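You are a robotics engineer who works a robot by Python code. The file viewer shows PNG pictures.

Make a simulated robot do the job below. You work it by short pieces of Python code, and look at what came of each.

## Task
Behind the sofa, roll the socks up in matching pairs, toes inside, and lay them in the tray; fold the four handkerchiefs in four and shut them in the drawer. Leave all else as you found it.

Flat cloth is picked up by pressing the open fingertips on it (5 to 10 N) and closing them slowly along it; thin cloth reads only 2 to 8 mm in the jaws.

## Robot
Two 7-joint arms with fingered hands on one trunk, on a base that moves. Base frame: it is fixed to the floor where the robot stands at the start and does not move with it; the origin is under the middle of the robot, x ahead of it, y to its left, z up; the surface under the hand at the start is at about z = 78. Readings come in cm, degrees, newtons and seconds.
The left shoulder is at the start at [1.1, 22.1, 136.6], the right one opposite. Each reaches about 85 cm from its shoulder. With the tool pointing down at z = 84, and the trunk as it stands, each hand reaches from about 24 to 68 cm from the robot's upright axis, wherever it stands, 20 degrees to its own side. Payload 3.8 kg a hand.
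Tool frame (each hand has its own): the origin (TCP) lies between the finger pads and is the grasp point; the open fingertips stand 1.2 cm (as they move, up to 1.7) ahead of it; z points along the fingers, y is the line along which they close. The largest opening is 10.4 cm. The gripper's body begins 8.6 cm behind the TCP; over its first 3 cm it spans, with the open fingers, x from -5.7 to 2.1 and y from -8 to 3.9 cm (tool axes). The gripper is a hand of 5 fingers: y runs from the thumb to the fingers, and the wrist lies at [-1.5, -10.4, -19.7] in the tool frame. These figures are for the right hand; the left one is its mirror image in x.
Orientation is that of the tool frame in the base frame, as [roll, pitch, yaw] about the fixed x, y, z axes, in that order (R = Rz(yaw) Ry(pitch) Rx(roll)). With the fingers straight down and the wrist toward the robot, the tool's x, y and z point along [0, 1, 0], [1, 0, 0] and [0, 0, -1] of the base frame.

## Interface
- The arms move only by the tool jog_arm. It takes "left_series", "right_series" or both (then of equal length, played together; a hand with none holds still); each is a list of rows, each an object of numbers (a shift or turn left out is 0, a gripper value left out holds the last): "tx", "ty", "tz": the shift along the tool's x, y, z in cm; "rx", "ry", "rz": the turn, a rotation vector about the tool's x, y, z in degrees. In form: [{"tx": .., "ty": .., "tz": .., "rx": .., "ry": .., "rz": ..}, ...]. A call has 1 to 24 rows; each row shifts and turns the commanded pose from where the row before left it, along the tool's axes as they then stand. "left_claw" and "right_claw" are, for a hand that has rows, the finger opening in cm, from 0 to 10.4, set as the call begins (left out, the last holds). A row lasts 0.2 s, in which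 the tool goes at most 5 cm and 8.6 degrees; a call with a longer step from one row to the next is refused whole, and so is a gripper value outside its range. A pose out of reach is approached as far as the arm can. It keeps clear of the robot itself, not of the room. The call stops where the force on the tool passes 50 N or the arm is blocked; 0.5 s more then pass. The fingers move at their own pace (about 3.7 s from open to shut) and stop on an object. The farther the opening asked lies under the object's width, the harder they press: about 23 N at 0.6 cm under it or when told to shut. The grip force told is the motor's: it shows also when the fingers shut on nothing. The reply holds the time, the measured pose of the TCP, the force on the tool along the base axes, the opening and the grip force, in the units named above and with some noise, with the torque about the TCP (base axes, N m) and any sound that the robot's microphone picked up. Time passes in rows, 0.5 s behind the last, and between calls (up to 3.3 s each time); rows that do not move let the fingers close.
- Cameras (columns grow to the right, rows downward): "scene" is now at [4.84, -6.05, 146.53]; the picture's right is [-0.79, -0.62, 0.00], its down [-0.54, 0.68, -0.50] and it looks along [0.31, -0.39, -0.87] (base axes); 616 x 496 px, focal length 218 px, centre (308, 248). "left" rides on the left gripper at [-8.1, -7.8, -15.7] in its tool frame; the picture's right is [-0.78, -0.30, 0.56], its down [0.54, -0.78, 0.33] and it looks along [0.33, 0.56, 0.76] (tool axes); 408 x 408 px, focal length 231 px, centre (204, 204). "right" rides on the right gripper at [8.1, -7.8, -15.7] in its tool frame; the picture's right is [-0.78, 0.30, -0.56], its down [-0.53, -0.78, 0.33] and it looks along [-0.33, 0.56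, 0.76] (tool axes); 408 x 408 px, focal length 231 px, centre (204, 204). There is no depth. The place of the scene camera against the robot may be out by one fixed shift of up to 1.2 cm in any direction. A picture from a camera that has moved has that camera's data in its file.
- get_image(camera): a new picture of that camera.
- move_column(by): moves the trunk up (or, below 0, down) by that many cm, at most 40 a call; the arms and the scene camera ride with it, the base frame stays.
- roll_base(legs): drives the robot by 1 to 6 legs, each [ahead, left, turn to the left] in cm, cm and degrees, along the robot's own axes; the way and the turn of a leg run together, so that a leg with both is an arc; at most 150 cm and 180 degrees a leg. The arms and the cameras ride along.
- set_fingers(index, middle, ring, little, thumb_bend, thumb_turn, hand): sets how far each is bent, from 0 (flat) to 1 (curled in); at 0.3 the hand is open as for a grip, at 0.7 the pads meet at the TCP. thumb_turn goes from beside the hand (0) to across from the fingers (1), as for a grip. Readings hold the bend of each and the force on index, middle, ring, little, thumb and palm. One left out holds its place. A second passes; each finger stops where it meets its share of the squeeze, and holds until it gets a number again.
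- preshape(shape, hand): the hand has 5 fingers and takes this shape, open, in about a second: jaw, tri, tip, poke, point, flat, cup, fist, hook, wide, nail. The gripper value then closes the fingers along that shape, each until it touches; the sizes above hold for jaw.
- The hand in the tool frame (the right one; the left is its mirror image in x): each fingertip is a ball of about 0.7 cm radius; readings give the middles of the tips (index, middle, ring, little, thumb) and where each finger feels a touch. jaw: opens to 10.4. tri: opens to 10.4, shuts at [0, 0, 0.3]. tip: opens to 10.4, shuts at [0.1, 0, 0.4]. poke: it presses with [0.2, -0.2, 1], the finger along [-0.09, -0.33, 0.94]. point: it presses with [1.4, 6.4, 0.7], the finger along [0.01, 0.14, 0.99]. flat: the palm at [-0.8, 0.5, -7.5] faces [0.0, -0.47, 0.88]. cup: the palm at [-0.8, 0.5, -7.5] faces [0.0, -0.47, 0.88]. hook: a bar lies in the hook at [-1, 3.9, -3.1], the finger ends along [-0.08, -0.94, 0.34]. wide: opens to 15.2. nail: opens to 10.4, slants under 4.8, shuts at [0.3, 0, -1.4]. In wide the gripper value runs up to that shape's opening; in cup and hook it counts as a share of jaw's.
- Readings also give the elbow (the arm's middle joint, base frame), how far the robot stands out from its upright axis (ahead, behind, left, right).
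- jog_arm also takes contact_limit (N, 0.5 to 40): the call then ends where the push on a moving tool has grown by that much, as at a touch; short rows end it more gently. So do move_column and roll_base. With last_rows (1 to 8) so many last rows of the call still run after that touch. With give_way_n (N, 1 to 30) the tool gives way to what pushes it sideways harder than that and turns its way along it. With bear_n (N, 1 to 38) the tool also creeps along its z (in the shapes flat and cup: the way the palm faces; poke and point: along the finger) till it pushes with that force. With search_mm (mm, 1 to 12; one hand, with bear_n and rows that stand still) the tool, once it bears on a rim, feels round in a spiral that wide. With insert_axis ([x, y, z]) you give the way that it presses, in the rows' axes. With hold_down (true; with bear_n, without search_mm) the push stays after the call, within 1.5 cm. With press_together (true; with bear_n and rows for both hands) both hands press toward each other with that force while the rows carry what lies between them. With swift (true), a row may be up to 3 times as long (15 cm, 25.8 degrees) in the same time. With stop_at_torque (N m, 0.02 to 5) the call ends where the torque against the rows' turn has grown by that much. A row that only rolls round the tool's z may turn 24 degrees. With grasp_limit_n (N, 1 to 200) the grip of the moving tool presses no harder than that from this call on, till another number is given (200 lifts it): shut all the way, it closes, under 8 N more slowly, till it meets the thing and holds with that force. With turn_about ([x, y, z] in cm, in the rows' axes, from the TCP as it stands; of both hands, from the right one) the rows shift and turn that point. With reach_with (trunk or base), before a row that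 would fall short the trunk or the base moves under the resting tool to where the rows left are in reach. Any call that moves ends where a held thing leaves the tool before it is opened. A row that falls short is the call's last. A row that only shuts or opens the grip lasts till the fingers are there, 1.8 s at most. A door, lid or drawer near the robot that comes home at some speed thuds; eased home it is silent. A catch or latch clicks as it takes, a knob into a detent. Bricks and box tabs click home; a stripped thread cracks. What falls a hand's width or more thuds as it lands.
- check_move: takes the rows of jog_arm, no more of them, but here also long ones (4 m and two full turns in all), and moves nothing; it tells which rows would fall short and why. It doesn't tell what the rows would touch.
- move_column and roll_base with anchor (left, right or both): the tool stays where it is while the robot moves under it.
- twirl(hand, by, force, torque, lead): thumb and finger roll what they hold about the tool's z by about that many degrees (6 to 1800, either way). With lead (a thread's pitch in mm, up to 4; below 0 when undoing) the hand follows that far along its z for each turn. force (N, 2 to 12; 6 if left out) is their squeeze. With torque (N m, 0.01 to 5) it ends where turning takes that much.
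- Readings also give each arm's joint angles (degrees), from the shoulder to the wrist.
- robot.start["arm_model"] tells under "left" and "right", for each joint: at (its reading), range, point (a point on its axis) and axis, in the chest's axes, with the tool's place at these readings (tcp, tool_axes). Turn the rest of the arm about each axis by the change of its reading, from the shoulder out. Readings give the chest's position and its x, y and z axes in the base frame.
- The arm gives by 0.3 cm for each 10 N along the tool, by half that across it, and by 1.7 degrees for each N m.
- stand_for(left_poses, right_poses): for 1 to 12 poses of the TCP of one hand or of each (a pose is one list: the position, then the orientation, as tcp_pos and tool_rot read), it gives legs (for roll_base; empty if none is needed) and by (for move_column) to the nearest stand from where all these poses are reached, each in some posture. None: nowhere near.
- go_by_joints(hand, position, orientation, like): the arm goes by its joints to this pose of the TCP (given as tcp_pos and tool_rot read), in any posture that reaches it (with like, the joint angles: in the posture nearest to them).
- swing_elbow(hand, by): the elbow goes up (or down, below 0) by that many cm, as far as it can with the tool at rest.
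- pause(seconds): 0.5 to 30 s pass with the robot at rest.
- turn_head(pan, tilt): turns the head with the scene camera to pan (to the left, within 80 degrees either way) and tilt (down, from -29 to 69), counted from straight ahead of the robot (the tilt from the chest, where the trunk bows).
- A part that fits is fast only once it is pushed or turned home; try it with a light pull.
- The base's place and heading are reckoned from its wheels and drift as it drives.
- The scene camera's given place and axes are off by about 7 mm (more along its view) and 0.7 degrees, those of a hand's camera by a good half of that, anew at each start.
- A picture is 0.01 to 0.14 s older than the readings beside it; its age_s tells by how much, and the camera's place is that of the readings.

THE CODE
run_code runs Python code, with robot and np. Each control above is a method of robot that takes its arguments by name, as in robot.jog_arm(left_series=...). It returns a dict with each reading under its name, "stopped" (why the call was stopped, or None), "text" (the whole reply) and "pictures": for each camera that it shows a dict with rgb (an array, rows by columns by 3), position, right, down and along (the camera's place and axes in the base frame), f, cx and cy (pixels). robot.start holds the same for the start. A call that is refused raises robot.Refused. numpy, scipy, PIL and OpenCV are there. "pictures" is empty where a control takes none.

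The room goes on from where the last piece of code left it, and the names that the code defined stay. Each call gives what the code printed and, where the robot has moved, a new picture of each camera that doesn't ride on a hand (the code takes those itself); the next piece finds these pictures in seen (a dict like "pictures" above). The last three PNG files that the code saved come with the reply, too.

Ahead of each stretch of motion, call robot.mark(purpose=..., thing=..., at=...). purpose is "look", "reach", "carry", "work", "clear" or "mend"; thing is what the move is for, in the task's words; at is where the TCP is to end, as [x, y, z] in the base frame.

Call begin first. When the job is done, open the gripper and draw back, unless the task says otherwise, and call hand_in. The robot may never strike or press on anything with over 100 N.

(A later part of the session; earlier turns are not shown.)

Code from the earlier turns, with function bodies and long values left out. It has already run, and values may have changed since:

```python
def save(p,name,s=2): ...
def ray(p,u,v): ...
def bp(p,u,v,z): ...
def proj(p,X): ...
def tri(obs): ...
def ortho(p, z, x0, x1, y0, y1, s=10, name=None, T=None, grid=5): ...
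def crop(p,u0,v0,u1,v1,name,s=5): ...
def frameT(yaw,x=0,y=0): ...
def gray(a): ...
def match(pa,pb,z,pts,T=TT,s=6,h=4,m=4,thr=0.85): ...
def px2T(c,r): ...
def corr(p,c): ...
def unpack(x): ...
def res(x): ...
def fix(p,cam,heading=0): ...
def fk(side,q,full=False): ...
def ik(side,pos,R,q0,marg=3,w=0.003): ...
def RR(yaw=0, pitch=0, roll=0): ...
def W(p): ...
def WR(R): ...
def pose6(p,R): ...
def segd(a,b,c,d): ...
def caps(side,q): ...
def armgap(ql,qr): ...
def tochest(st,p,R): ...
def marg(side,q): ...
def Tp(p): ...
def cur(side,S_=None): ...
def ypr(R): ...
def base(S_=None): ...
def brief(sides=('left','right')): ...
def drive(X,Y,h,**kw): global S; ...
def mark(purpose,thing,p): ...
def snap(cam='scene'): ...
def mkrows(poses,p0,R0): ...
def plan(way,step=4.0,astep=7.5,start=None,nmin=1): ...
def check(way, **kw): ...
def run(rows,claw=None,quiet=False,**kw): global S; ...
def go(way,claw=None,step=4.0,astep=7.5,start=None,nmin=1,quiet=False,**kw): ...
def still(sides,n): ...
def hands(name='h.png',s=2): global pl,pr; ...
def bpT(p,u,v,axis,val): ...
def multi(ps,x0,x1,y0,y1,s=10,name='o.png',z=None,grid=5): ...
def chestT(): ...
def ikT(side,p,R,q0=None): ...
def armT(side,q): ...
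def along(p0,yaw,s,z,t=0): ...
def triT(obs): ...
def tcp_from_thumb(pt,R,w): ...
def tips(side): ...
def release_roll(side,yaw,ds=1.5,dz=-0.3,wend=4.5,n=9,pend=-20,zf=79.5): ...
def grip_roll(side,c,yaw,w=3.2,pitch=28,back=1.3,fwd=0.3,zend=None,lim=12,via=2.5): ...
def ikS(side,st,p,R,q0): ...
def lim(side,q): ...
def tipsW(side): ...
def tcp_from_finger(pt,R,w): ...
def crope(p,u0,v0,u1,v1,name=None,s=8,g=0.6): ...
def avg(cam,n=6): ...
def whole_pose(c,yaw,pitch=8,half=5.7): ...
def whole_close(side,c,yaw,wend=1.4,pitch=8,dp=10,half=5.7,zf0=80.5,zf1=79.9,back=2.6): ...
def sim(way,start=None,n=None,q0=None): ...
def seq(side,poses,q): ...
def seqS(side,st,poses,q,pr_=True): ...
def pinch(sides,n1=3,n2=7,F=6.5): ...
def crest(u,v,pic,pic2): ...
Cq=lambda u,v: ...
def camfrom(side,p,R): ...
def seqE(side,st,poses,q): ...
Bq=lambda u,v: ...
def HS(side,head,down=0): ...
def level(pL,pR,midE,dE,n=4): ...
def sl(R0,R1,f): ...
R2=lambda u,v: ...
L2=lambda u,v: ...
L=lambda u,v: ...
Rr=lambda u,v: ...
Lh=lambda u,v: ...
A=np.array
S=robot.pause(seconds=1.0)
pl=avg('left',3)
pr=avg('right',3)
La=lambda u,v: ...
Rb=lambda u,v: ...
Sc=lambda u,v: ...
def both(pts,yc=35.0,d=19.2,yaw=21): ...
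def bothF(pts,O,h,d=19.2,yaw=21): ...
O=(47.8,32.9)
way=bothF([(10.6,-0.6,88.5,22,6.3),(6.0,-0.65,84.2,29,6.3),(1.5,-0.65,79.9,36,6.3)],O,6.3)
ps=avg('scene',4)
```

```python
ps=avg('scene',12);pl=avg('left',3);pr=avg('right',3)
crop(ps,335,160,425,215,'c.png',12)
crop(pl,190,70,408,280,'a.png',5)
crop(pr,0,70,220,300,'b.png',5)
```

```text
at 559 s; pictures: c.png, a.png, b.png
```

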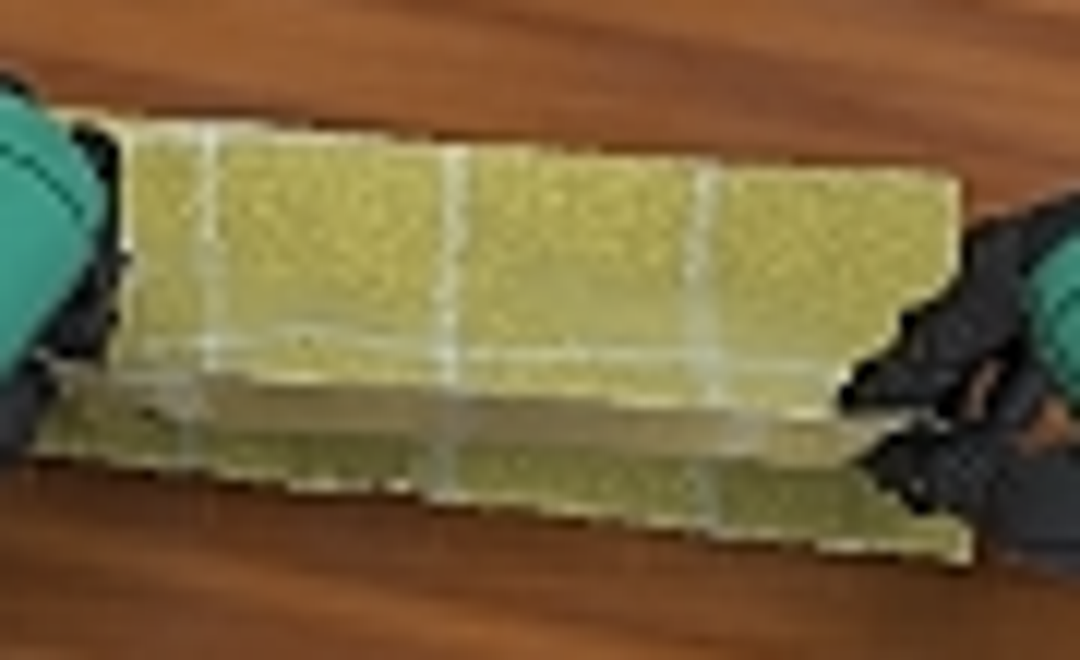

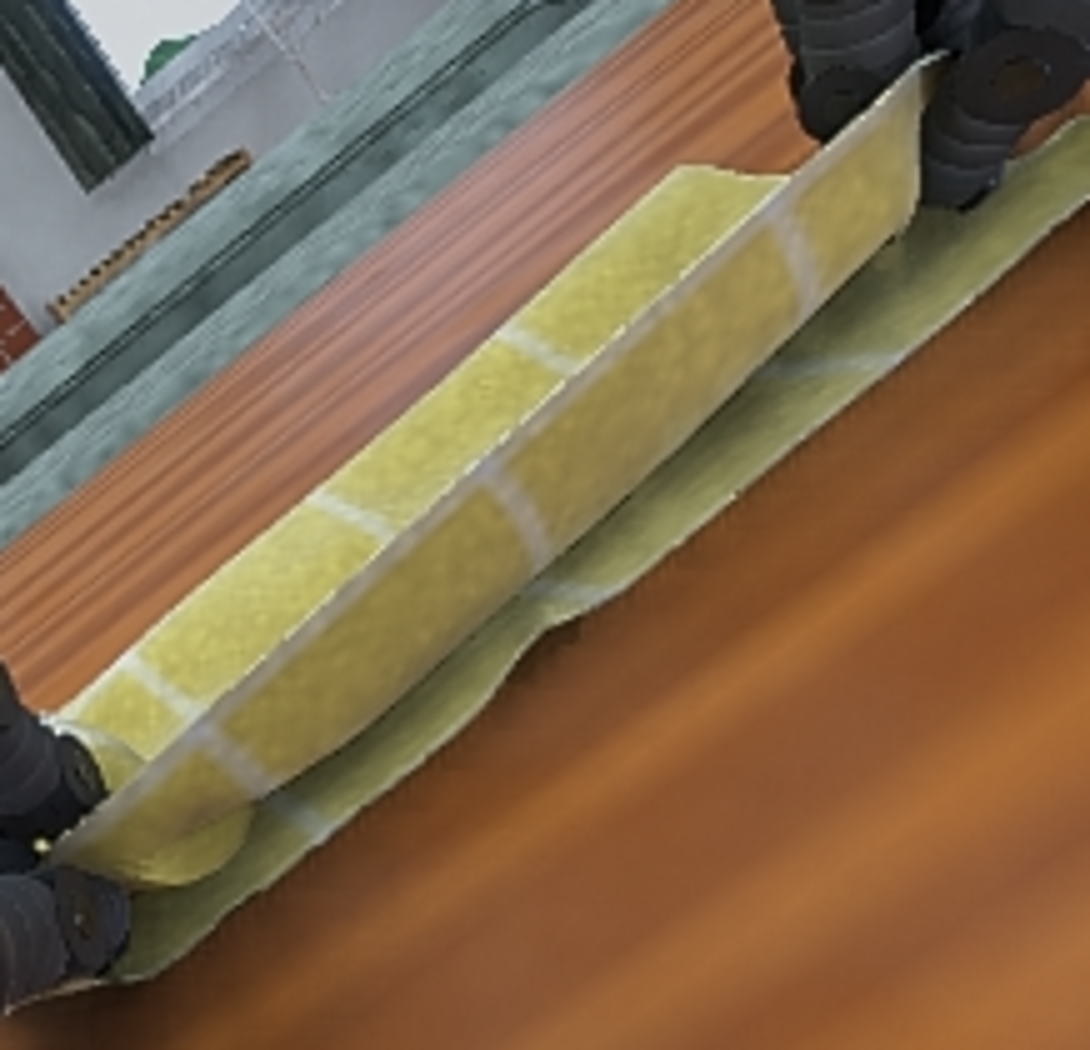

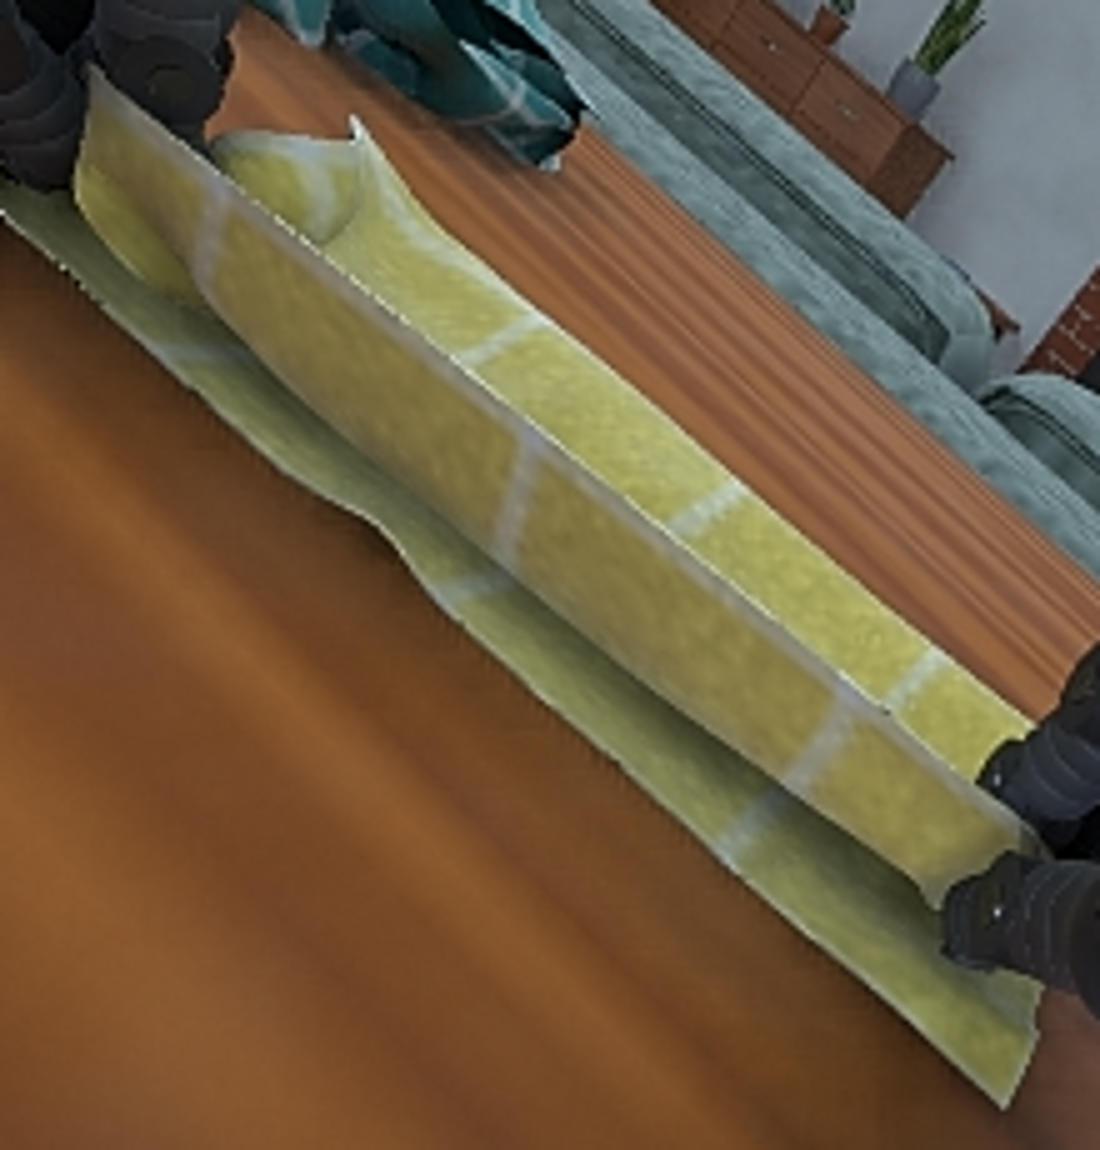

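```python
w=bothF([(1.2,-0.65,80.0,36,6.3),(0.2,-0.65,80.6,36,6.3),(-1.8,-0.65,82.8,34,6.3)],O,6.3,d=19.6)
mark('clear','yellow handkerchief',(44,47,87))
go(w,claw={'left':2.6,'right':2.6},nmin=7,quiet=True)
way={'left':[(A([44,46,87.5]),RR(-28,18))],'right':[(A([45,15,88]),RR(38,18))]}
Q=sim(way,n=2)
go(way)
ps=avg('scene',8);hands()
crop(ps,315,150,435,220,'c.png',9)
multi([ps,pl,pr],40,70,16,52,s=15,name='o.png',z=78.4)
```

```text
0 l [45. 43. 84.] e0.0 28j4 [ 25  39 -44 116  -2 -45  46] r [46. 20. 85.] e0.0 34j4 [ 29  57 -43 110  35 -22  23] gap 15.8
 2 l [44. 46. 88.] e0.0 26j4 [ 37  49 -45 118  31 -50  30] r [45. 15. 88.] e0.0 34j4 [ 41  67 -46 110  74 -32  -6] gap 25.5
 2 l [44. 46. 88.] e0.0 26j4 [ 37  49 -45 118  31 -50  30] r [45. 15. 88.] e0.0 34j4 [ 41  67 -46 110  74 -32  -6] gap 25.5
t 561.8 stopped: None base [-8.9 36.1 -0.1] chest [ -8.1  35.9 116.5] bow 7.3
  left [44.05 46.03 87.53] ypr [-28.   17.8  -0. ] F [-0.1 -0.3 -0.4] w 2.63 g 0.1 ff [0.0, 0.0, 0.0, 0.0, 0.0, 0.0] q [38, 49, -46, 118, 32, -50, 31]
  right [45.08 15.01 87.95] ypr [37.8 17.7 -0.3] F [ 0.  -0.1 -0.4] w 2.59 g 0.0 ff [0.0, 0.1, 0.0, 0.0, 0.0, 0.0] q [50, 70, -57, 110, 74, -29, -3]
  ! left joints allow a turn about the tool's z of: [200.0, -110.0]
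  ! right joints allow a turn about the tool's z of: [0.0, 0.0]
at 562 s; pictures: scene, h.png, c.png, o.png
```

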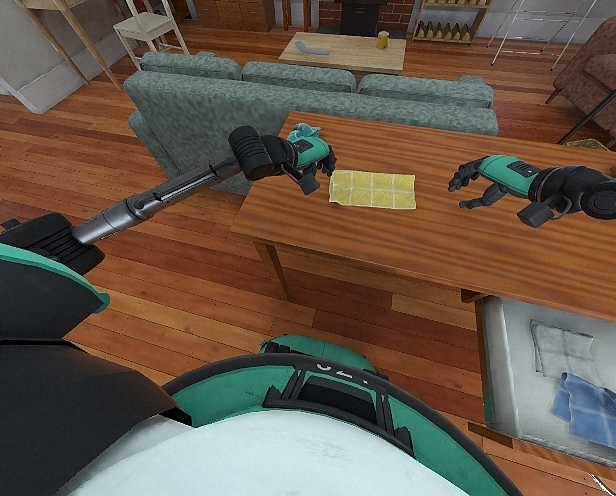

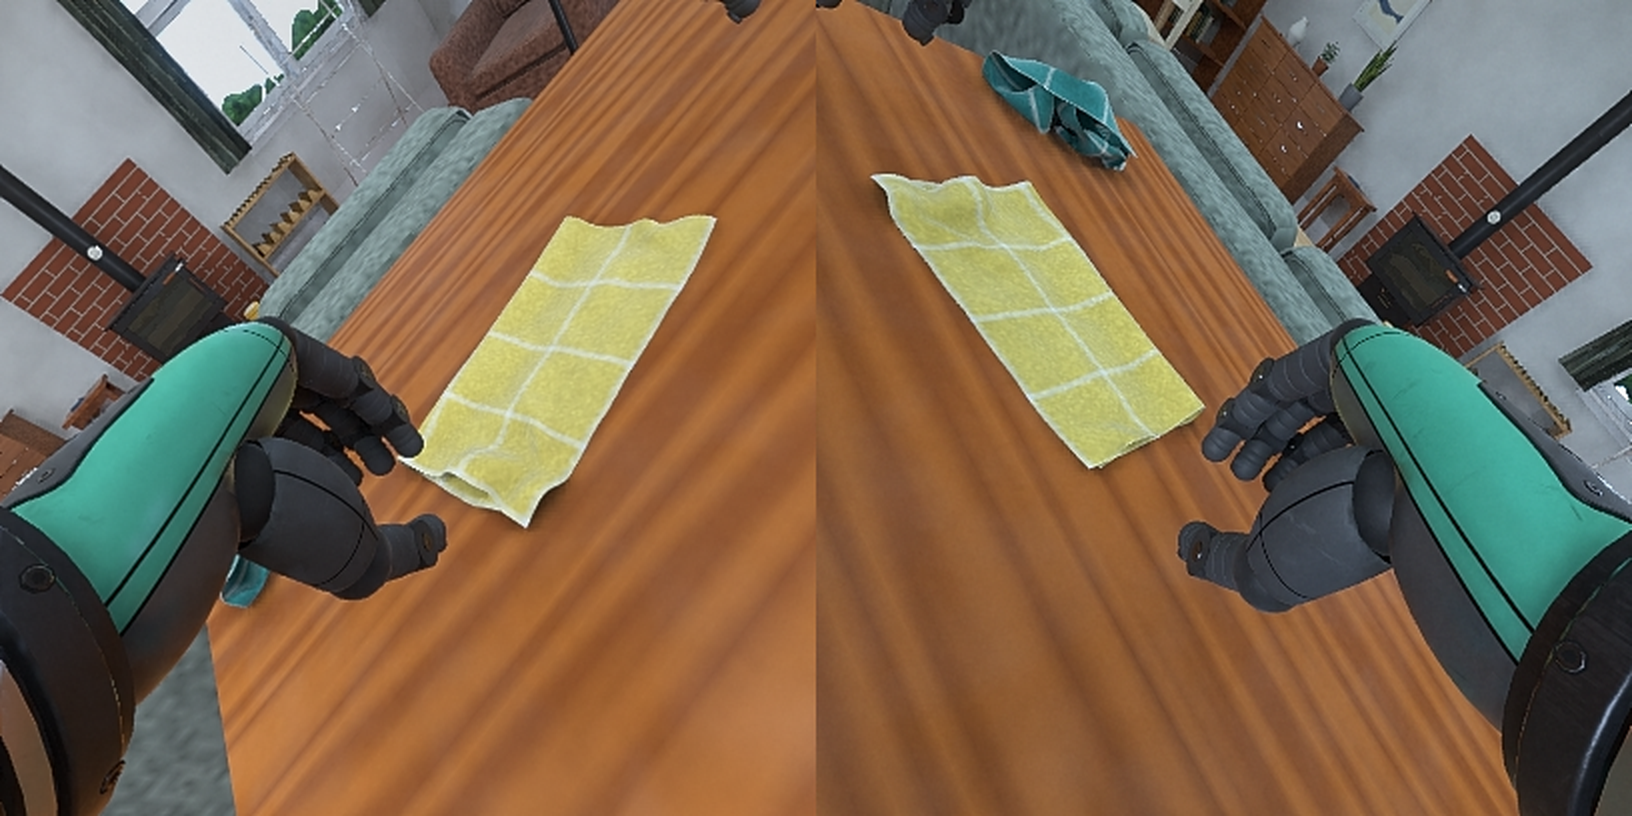

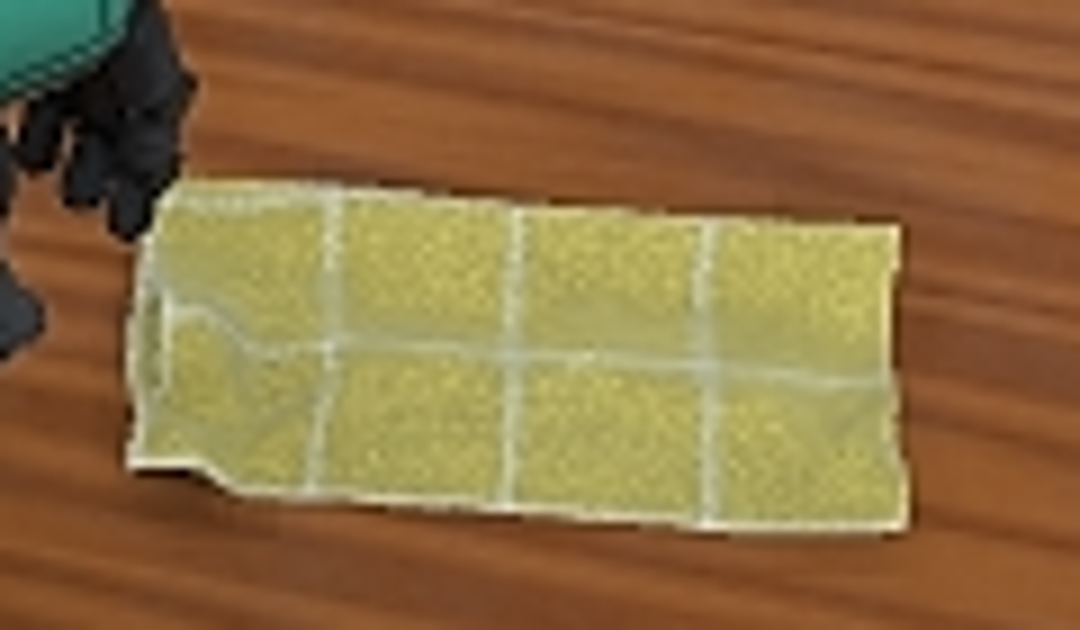

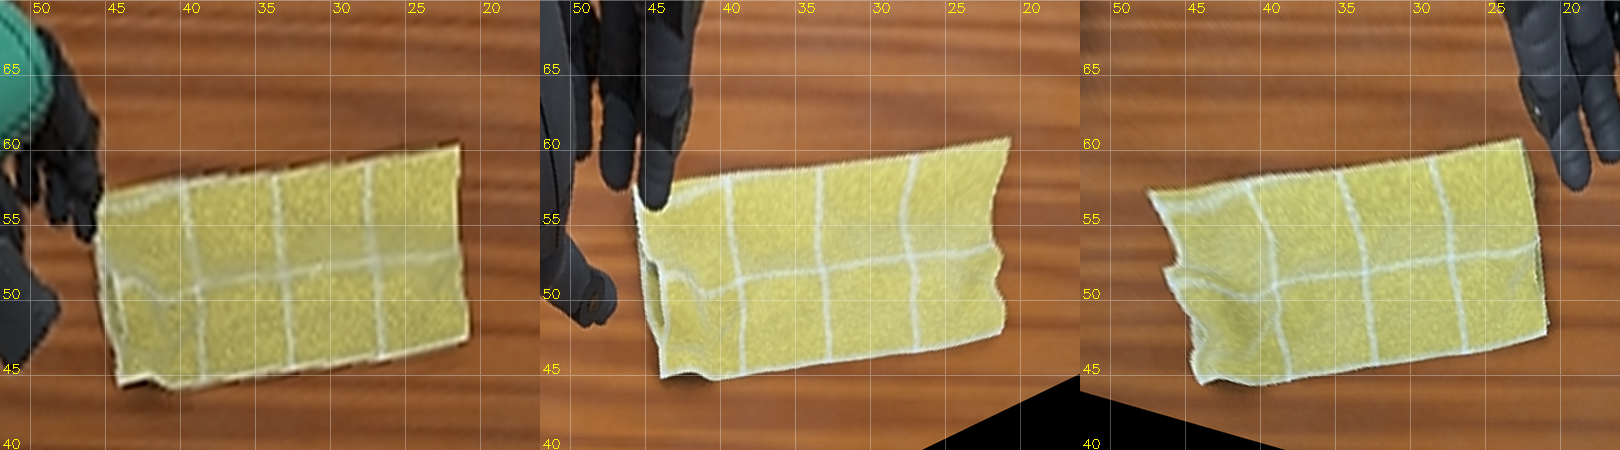

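```python
mark('reach','yellow handkerchief',(53,33.2,79.7))
drive(-1,36,0)
way={'left':[((52.5,38,86),RR(-58,8)),((53,33.3,82.5),RR(-80,2)),((53,33.2,80.6),RR(-83,1))],
     'right':[((49,11,92),RR(42,14)),((46,9,94),RR(45,10)),((45.5,8.5,94),RR(45,10))]}
Q=sim(way,n=2)
```

```text
t 563.5 stopped: None base [-0.9 35.8  0. ] chest [-1.000e-01  3.580e+01  1.165e+02] bow 7.3
  left [52.06 45.94 87.47] ypr [-27.9  17.8  -0.1] F [-0.2 -0.4 -0.4] w 2.63 g 0.1 ff [0.0, 0.1, 0.1, 0.0, 0.0, 0.0] q [38, 49, -46, 118, 31, -50, 31]
  right [53.04 14.96 87.92] ypr [37.8 17.7 -0.3] F [ 0.2 -0.2 -0.4] w 2.59 g 0.0 ff [0.0, 0.1, 0.0, 0.0, 0.0, 0.1] q [50, 70, -57, 110, 74, -29, -3]
 0 l [52. 44. 87.] e0.0 30j4 [ 43  47 -49 114  40 -50  21] r [52. 14. 89.] e0.0 33j4 [ 50  73 -56 111  79 -30  -7] gap 24.5
 2 l [52. 40. 87.] e0.0 39j4 [ 50  41 -53 105  56 -52   2] r [50. 12. 91.] e0.0 30j4 [ 51  78 -54 114  89 -33 -14] gap 22.6
 4 l [53. 37. 86.] e0.0 50j4 [ 56  33 -56  94  68 -57 -17] r [48. 11. 93.] e0.0 28j4 [ 51  83 -53 116  96 -36 -19] gap 21.1
 6 l [53. 34. 83.] e0.0 46j2 [ 60  23 -59  80  76 -63 -35] r [46.  9. 94.] e0.0 26j4 [ 52  87 -52 118 101 -39 -23] gap 20.1
 7 l [53. 33. 81.] e0.0 42j2 [ 61  19 -60  72  78 -64 -45] r [45.  8. 94.] e0.0 25j4 [ 52  90 -52 119 105 -39 -26] gap 21.7
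at 564 s; pictures: scene
```

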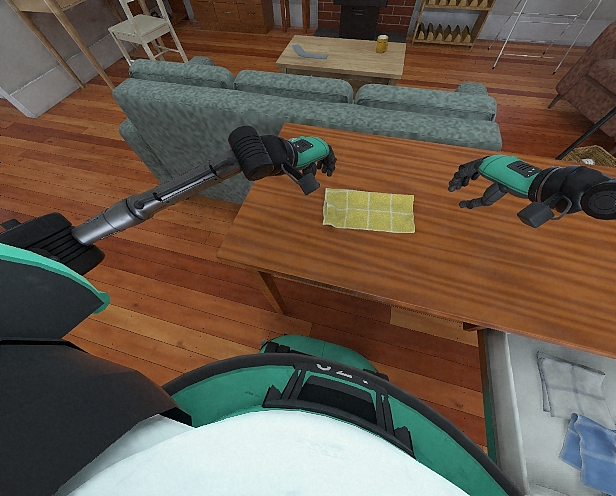

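```python
way['right']=[((52,14,91),RR(40,12)),((50.5,13,93.5),RR(43,5)),((50,12.5,94),RR(44,3))]
go(way,claw={'left':3.6})
ps=avg('scene',4);hands()
print(tips('left').round(1))
multi([ps,pl,pr],40,70,16,52,s=15,name='o.png',z=78.4)
```

```text
t 565.6 stopped: None base [-0.9 35.8  0. ] chest [ -0.2  35.7 116.5] bow 7.3
  left [52.88 33.16 80.64] ypr [-83.3   1.1  -0.1] F [-0.2 -0.2  0. ] w 3.51 g 0.1 ff [0.0, 0.0, 0.0, 0.0, 0.1, 0.0] q [62, 19, -62, 72, 80, -64, -45]
  right [49.93 12.45 94.  ] ypr [44.   3.  -0.1] F [ 0.2 -0.2  0. ] w 2.59 g 0.1 ff [0.1, 0.1, 0.0, 0.1, 0.0, 0.0] q [61, 71, -53, 110, 87, -56, -10]
  ! left joints allow a turn about the tool's z of: [50.0, -170.0]
  ! right joints allow a turn about the tool's z of: [170.0, -160.0]
[[52.6 30.6 80.3]
 [54.3 30.8 80.3]
 [56.  31.  80.7]
 [57.4 31.  82. ]
 [52.5 35.8 80.2]]
at 566 s; pictures: scene, h.png, o.png
```

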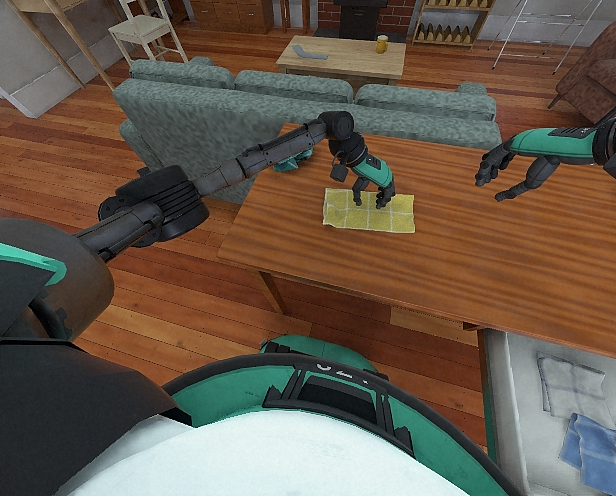

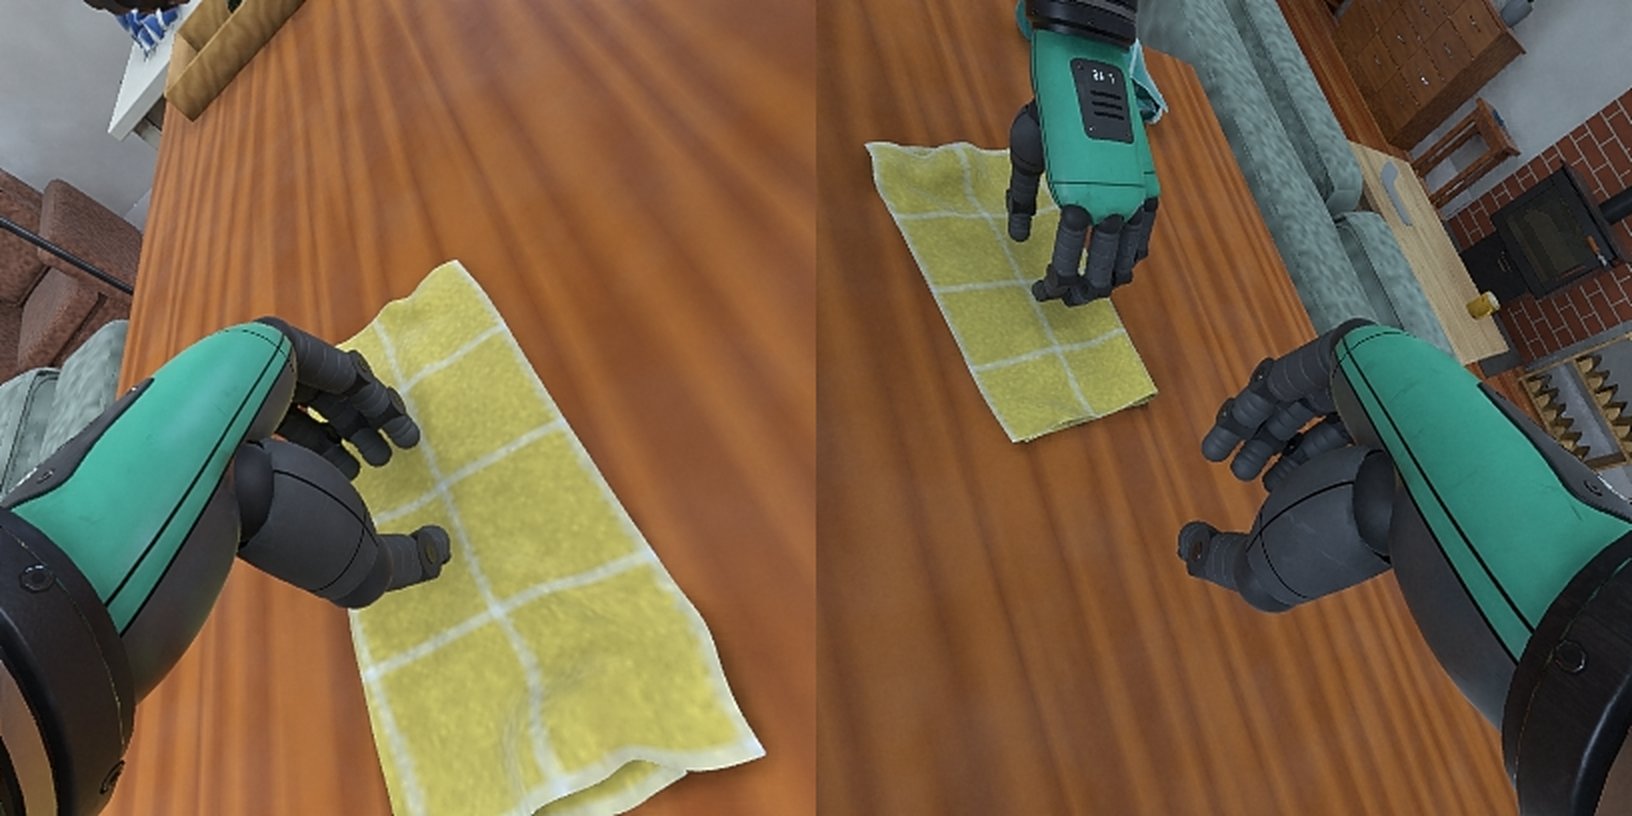

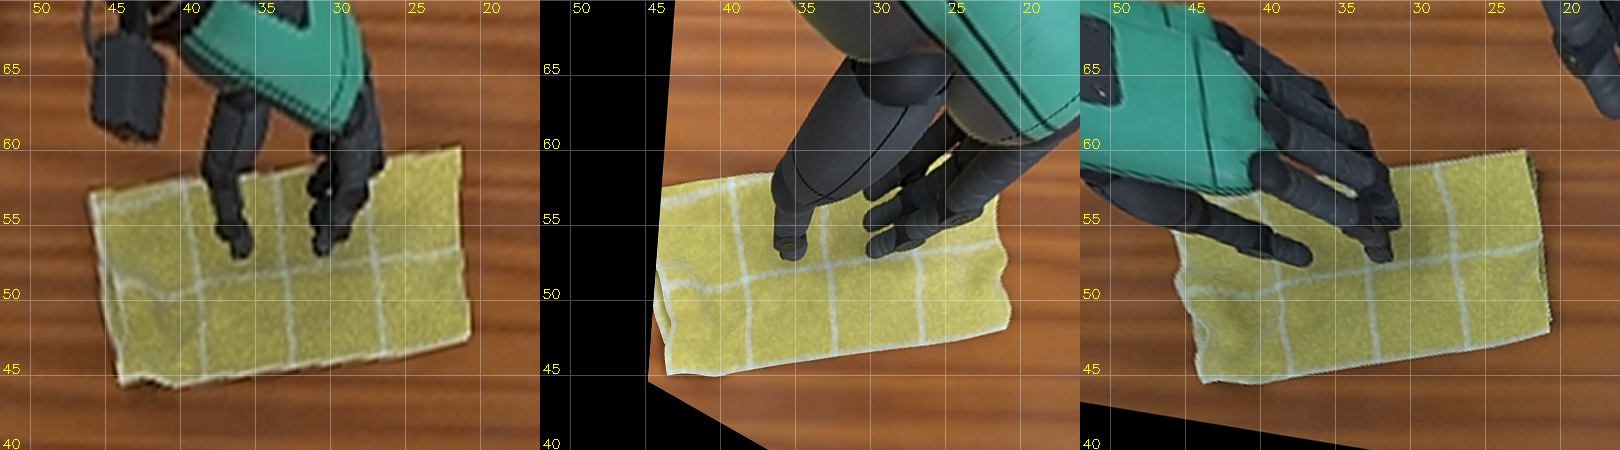

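```python
go({'left':[((52.7,32.8,79.7),RR(-83,1))]},quiet=True,grasp_limit_n=19)
mark('work','yellow handkerchief',(52.7,32.8,79))
pinch(['left'],F=7)
print(S['left_fingertips'])
ps=avg('scene',3);hands()
multi([ps,pl,pr],40,70,16,52,s=15,name='o.png',z=78.4)
crop(pr,10,50,190,240,'b.png',5)
```

```text
contact z [np.float64(79.12)]
t 570.6 stopped: None base [-0.9 35.8  0. ] chest [ -0.3  35.8 116.5] bow 7.2
  left [52.7  32.76 79.02] ypr [-82.7   1.1   0.7] F [-0.1 -0.   7.4] w 0.0 g 19.4 ff [0.0, 0.0, 0.1, 0.1, 0.0, 0.0] q [60, 19, -62, 72, 79, -61, -46]
  ! left joints allow a turn about the tool's z of: [50.0, -160.0]
[[-0.73, 0.14, 0.38], [1.11, 0.07, 0.36], [2.85, 0.05, -0.04], [4.3, 0.18, -1.25], [0.38, -0.81, 0.16]]
at 571 s; pictures: scene, h.png, o.png, b.png
```

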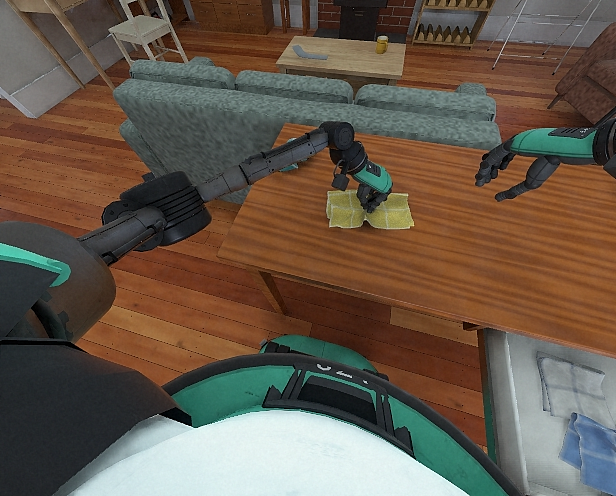

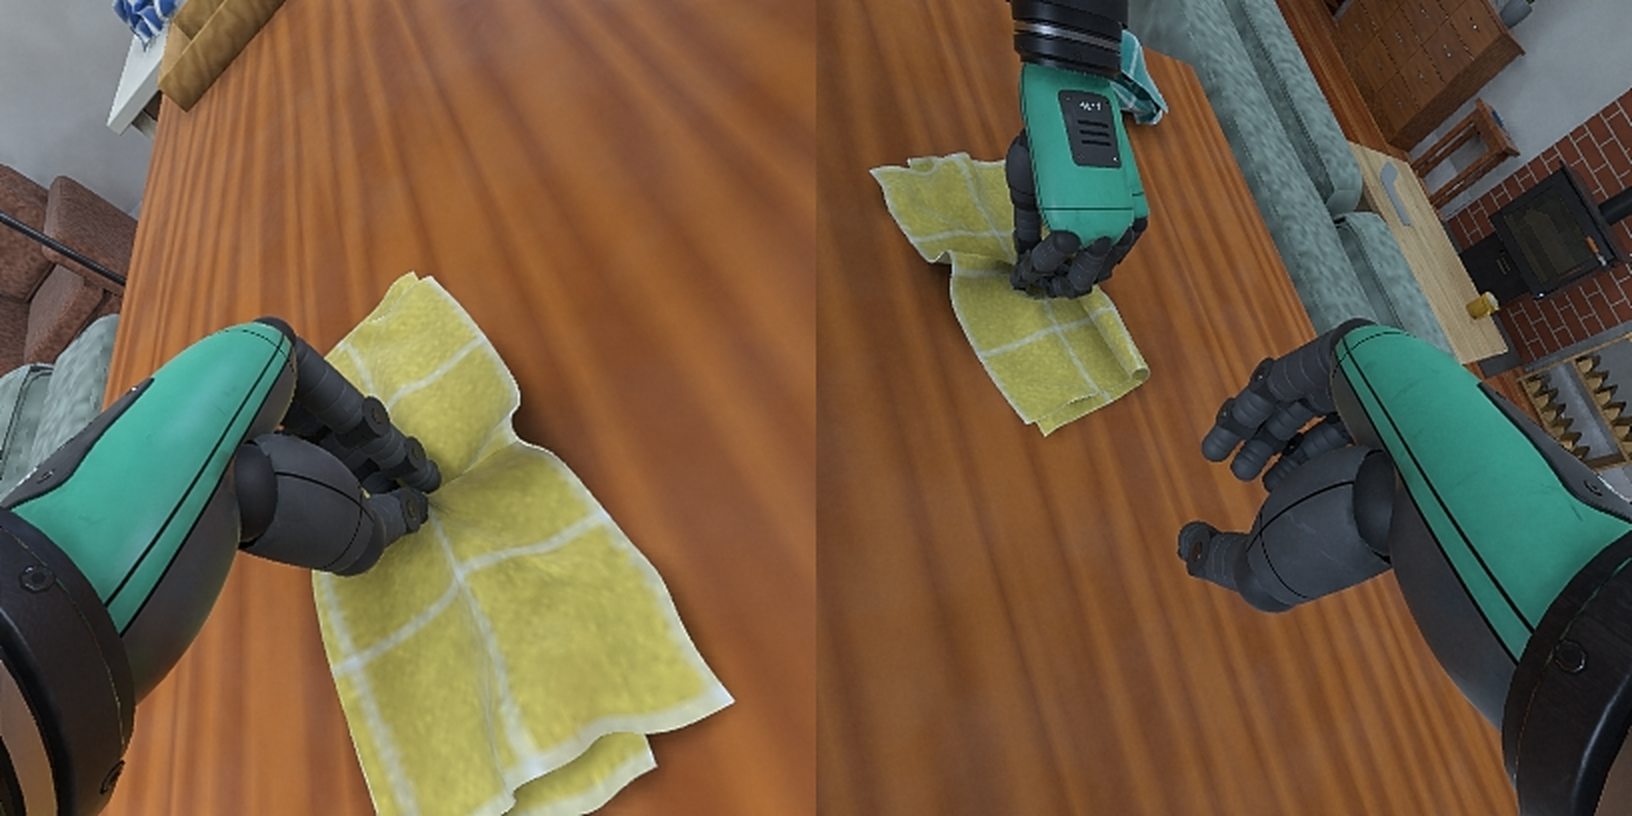

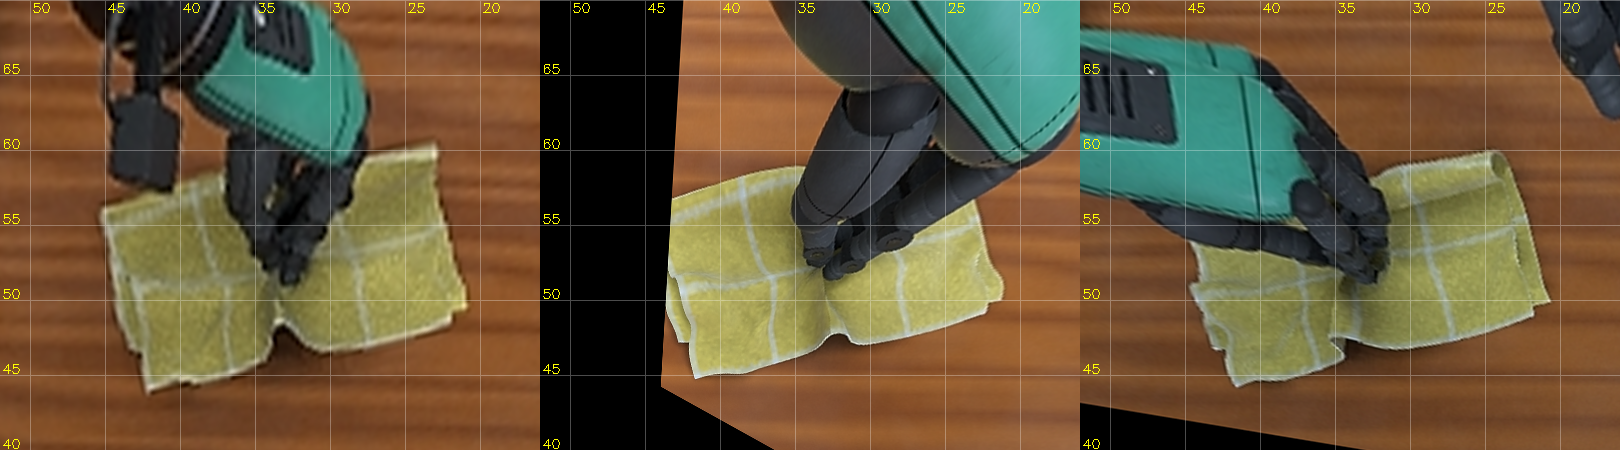

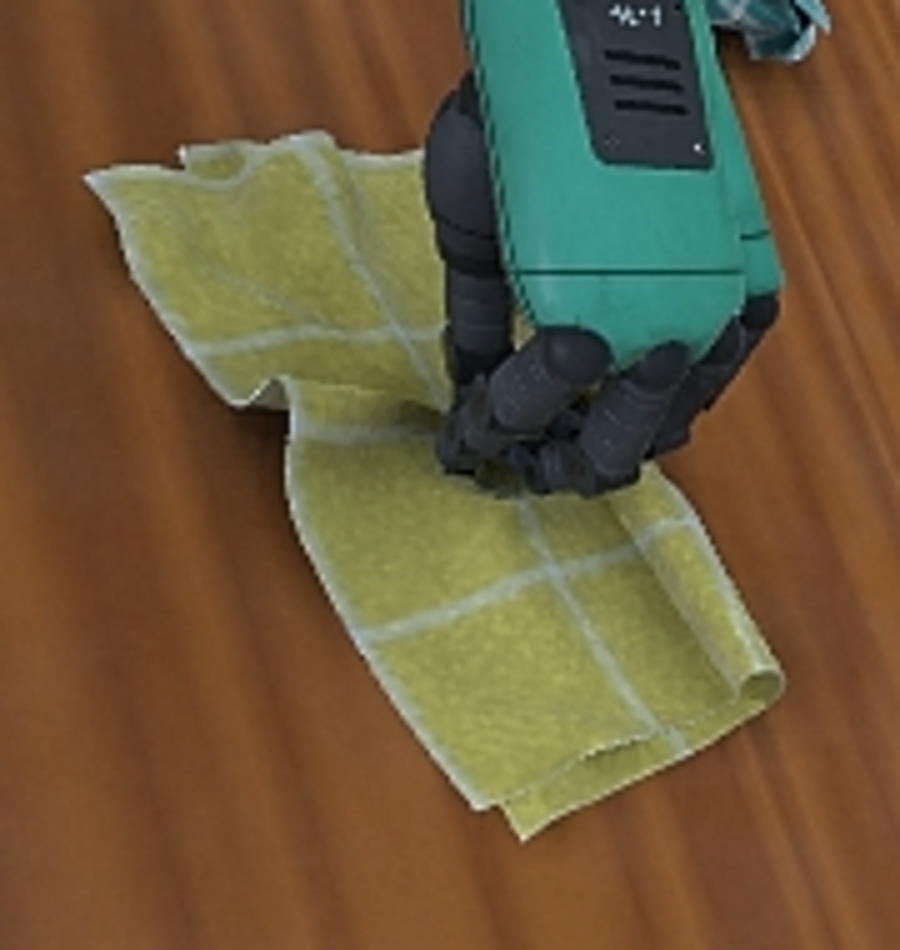

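```python
go({'left':[((52.7,32.8,81.8),RR(-83,1))]},step=0.9,grasp_limit_n=15)
print(S['left_fingertips'])
ps=avg('scene',8);hands()
crop(ps,315,170,425,245,'c.png',10)
crop(pr,10,50,190,240,'b.png',5)
```

```text
t 572.1 stopped: None base [-0.9 35.8  0. ] chest [ -0.2  35.8 116.5] bow 7.3
  left [52.78 32.94 81.41] ypr [-83.2   1.   -0.7] F [-0.1 -0.3 -0.2] w 0.0 g 15.1 ff [0.0, 0.0, 0.1, 0.0, 0.1, 0.0] q [62, 19, -61, 72, 80, -65, -44]
  ! left joints allow a turn about the tool's z of: [50.0, -170.0]
[[-0.89, -0.38, 0.17], [1.23, 0.22, 0.47], [2.73, -0.06, 0.2], [4.3, 0.18, -1.25], [0.42, -0.76, 0.15]]
at 572 s; pictures: scene, h.png, c.png, b.png
```

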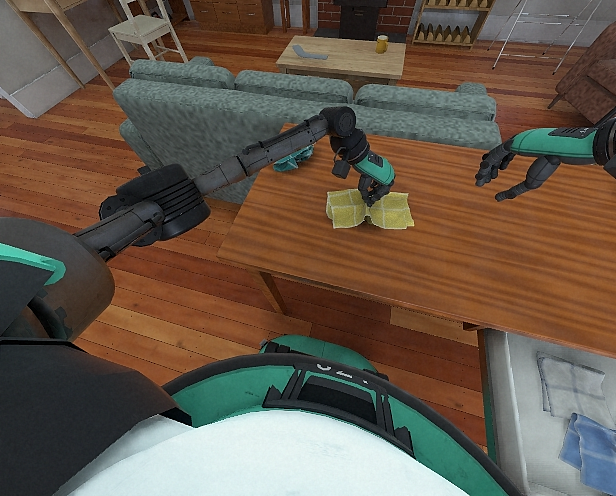

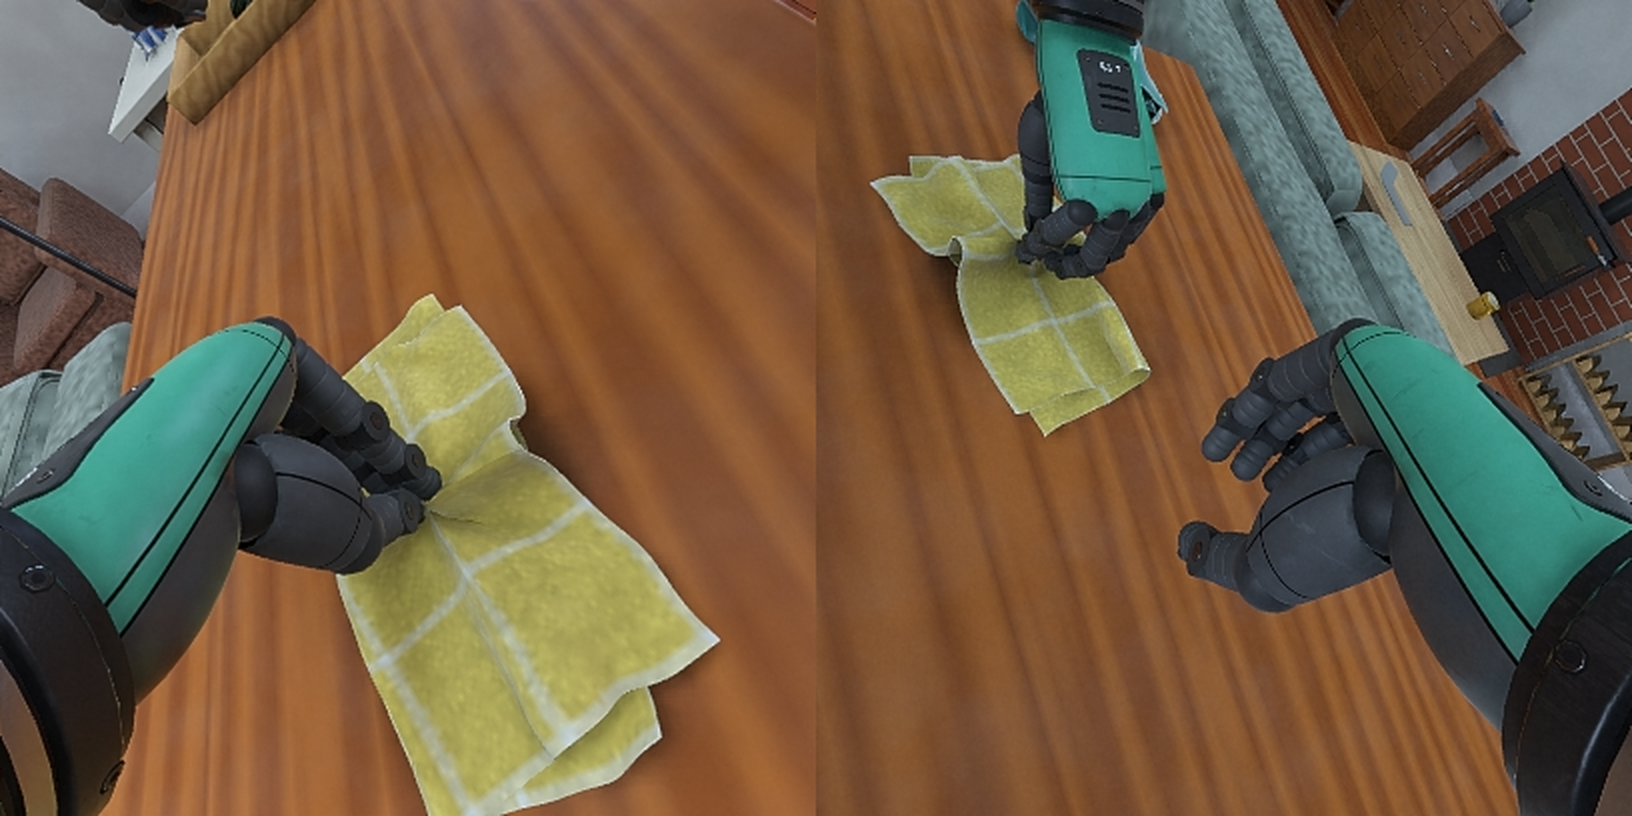

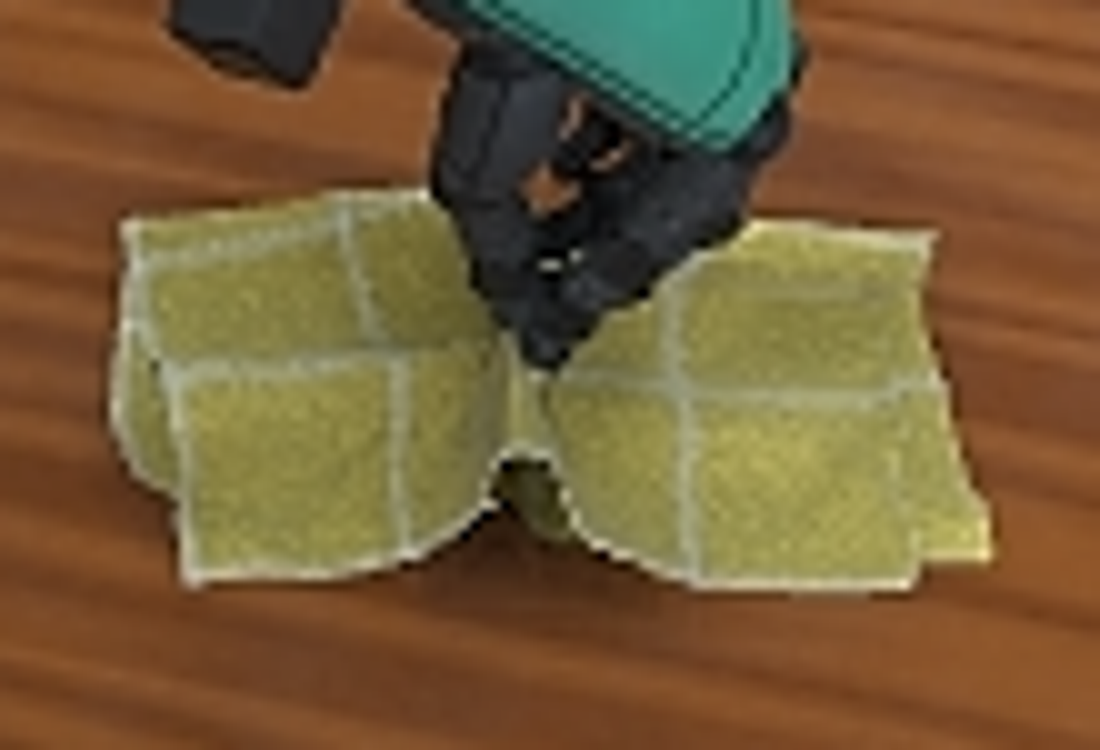

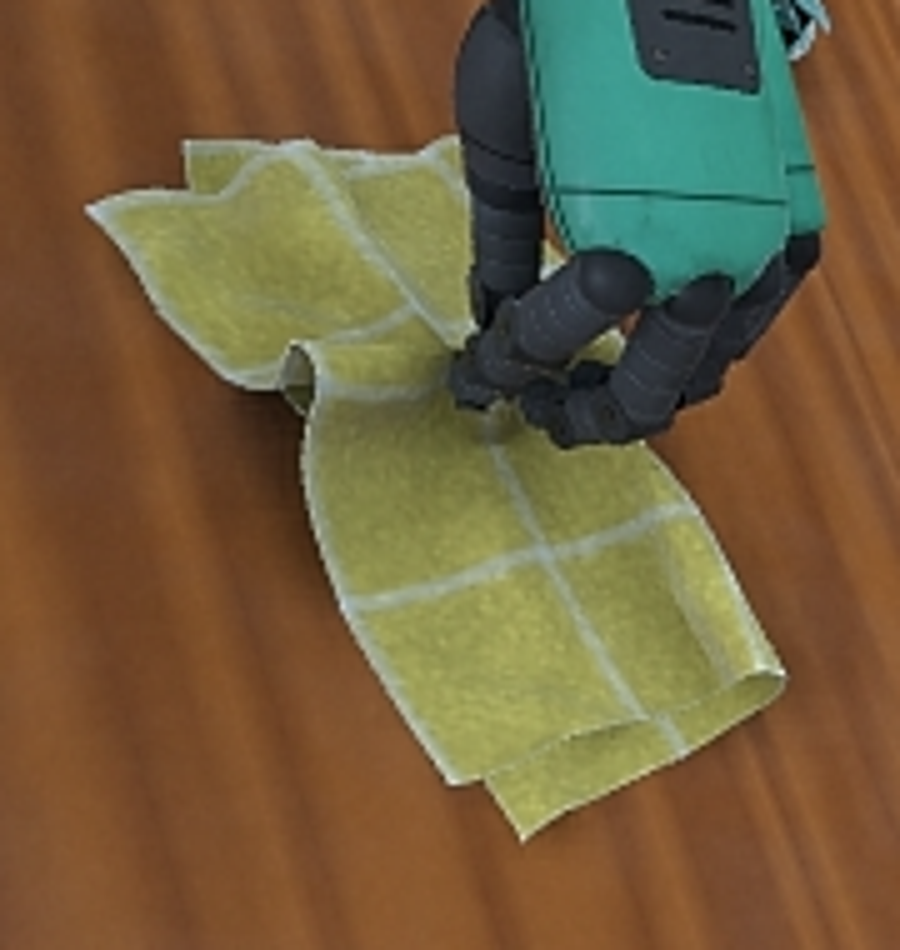

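```python
mark('mend','yellow handkerchief',(52.7,32.8,79.1))
go({'left':[((52.7,32.8,79.4),RR(-83,1))]},step=1.2,quiet=True)
run(still(['left'],2),bear_n=3,quiet=True)
run(still(['left'],7),claw={'left':3.6},bear_n=3)
go({'left':[((52.9,31.5,82),RR(-83,1)),((53.5,26,83),RR(-83,1))]},step=2.5)
ps=avg('scene',6);hands()
multi([ps,pl,pr],40,70,16,52,s=15,name='o.png',z=78.4)
crop(pr,10,50,190,240,'b.png',5)
```

```text
t 576.2 stopped: None base [-0.9 35.8  0. ] chest [ -0.2  35.8 116.5] bow 7.3
  left [52.66 32.72 79.1 ] ypr [-82.9   0.7   0.2] F [-0.3  0.1  2.9] w 3.62 g 0.0 ff [0.0, 0.0, 0.0, 0.0, 0.1, 0.0] q [60, 18, -62, 71, 78, -62, -46]
  ! left joints allow a turn about the tool's z of: [40.0, -160.0]
t 577.4 stopped: None base [-0.9 35.8  0. ] chest [ -0.2  35.7 116.5] bow 7.3
  left [53.53 25.99 82.85] ypr [-82.9   0.9   0. ] F [-0.1 -0.3  0. ] w 3.64 g 0.1 ff [0.0, 0.0, 0.1, 0.0, 0.1, 0.0] q [66, 8, -62, 64, 76, -64, -41]
  ! left joints allow a turn about the tool's z of: [30.0, -140.0]
at 577 s; pictures: scene, h.png, o.png, b.png
```

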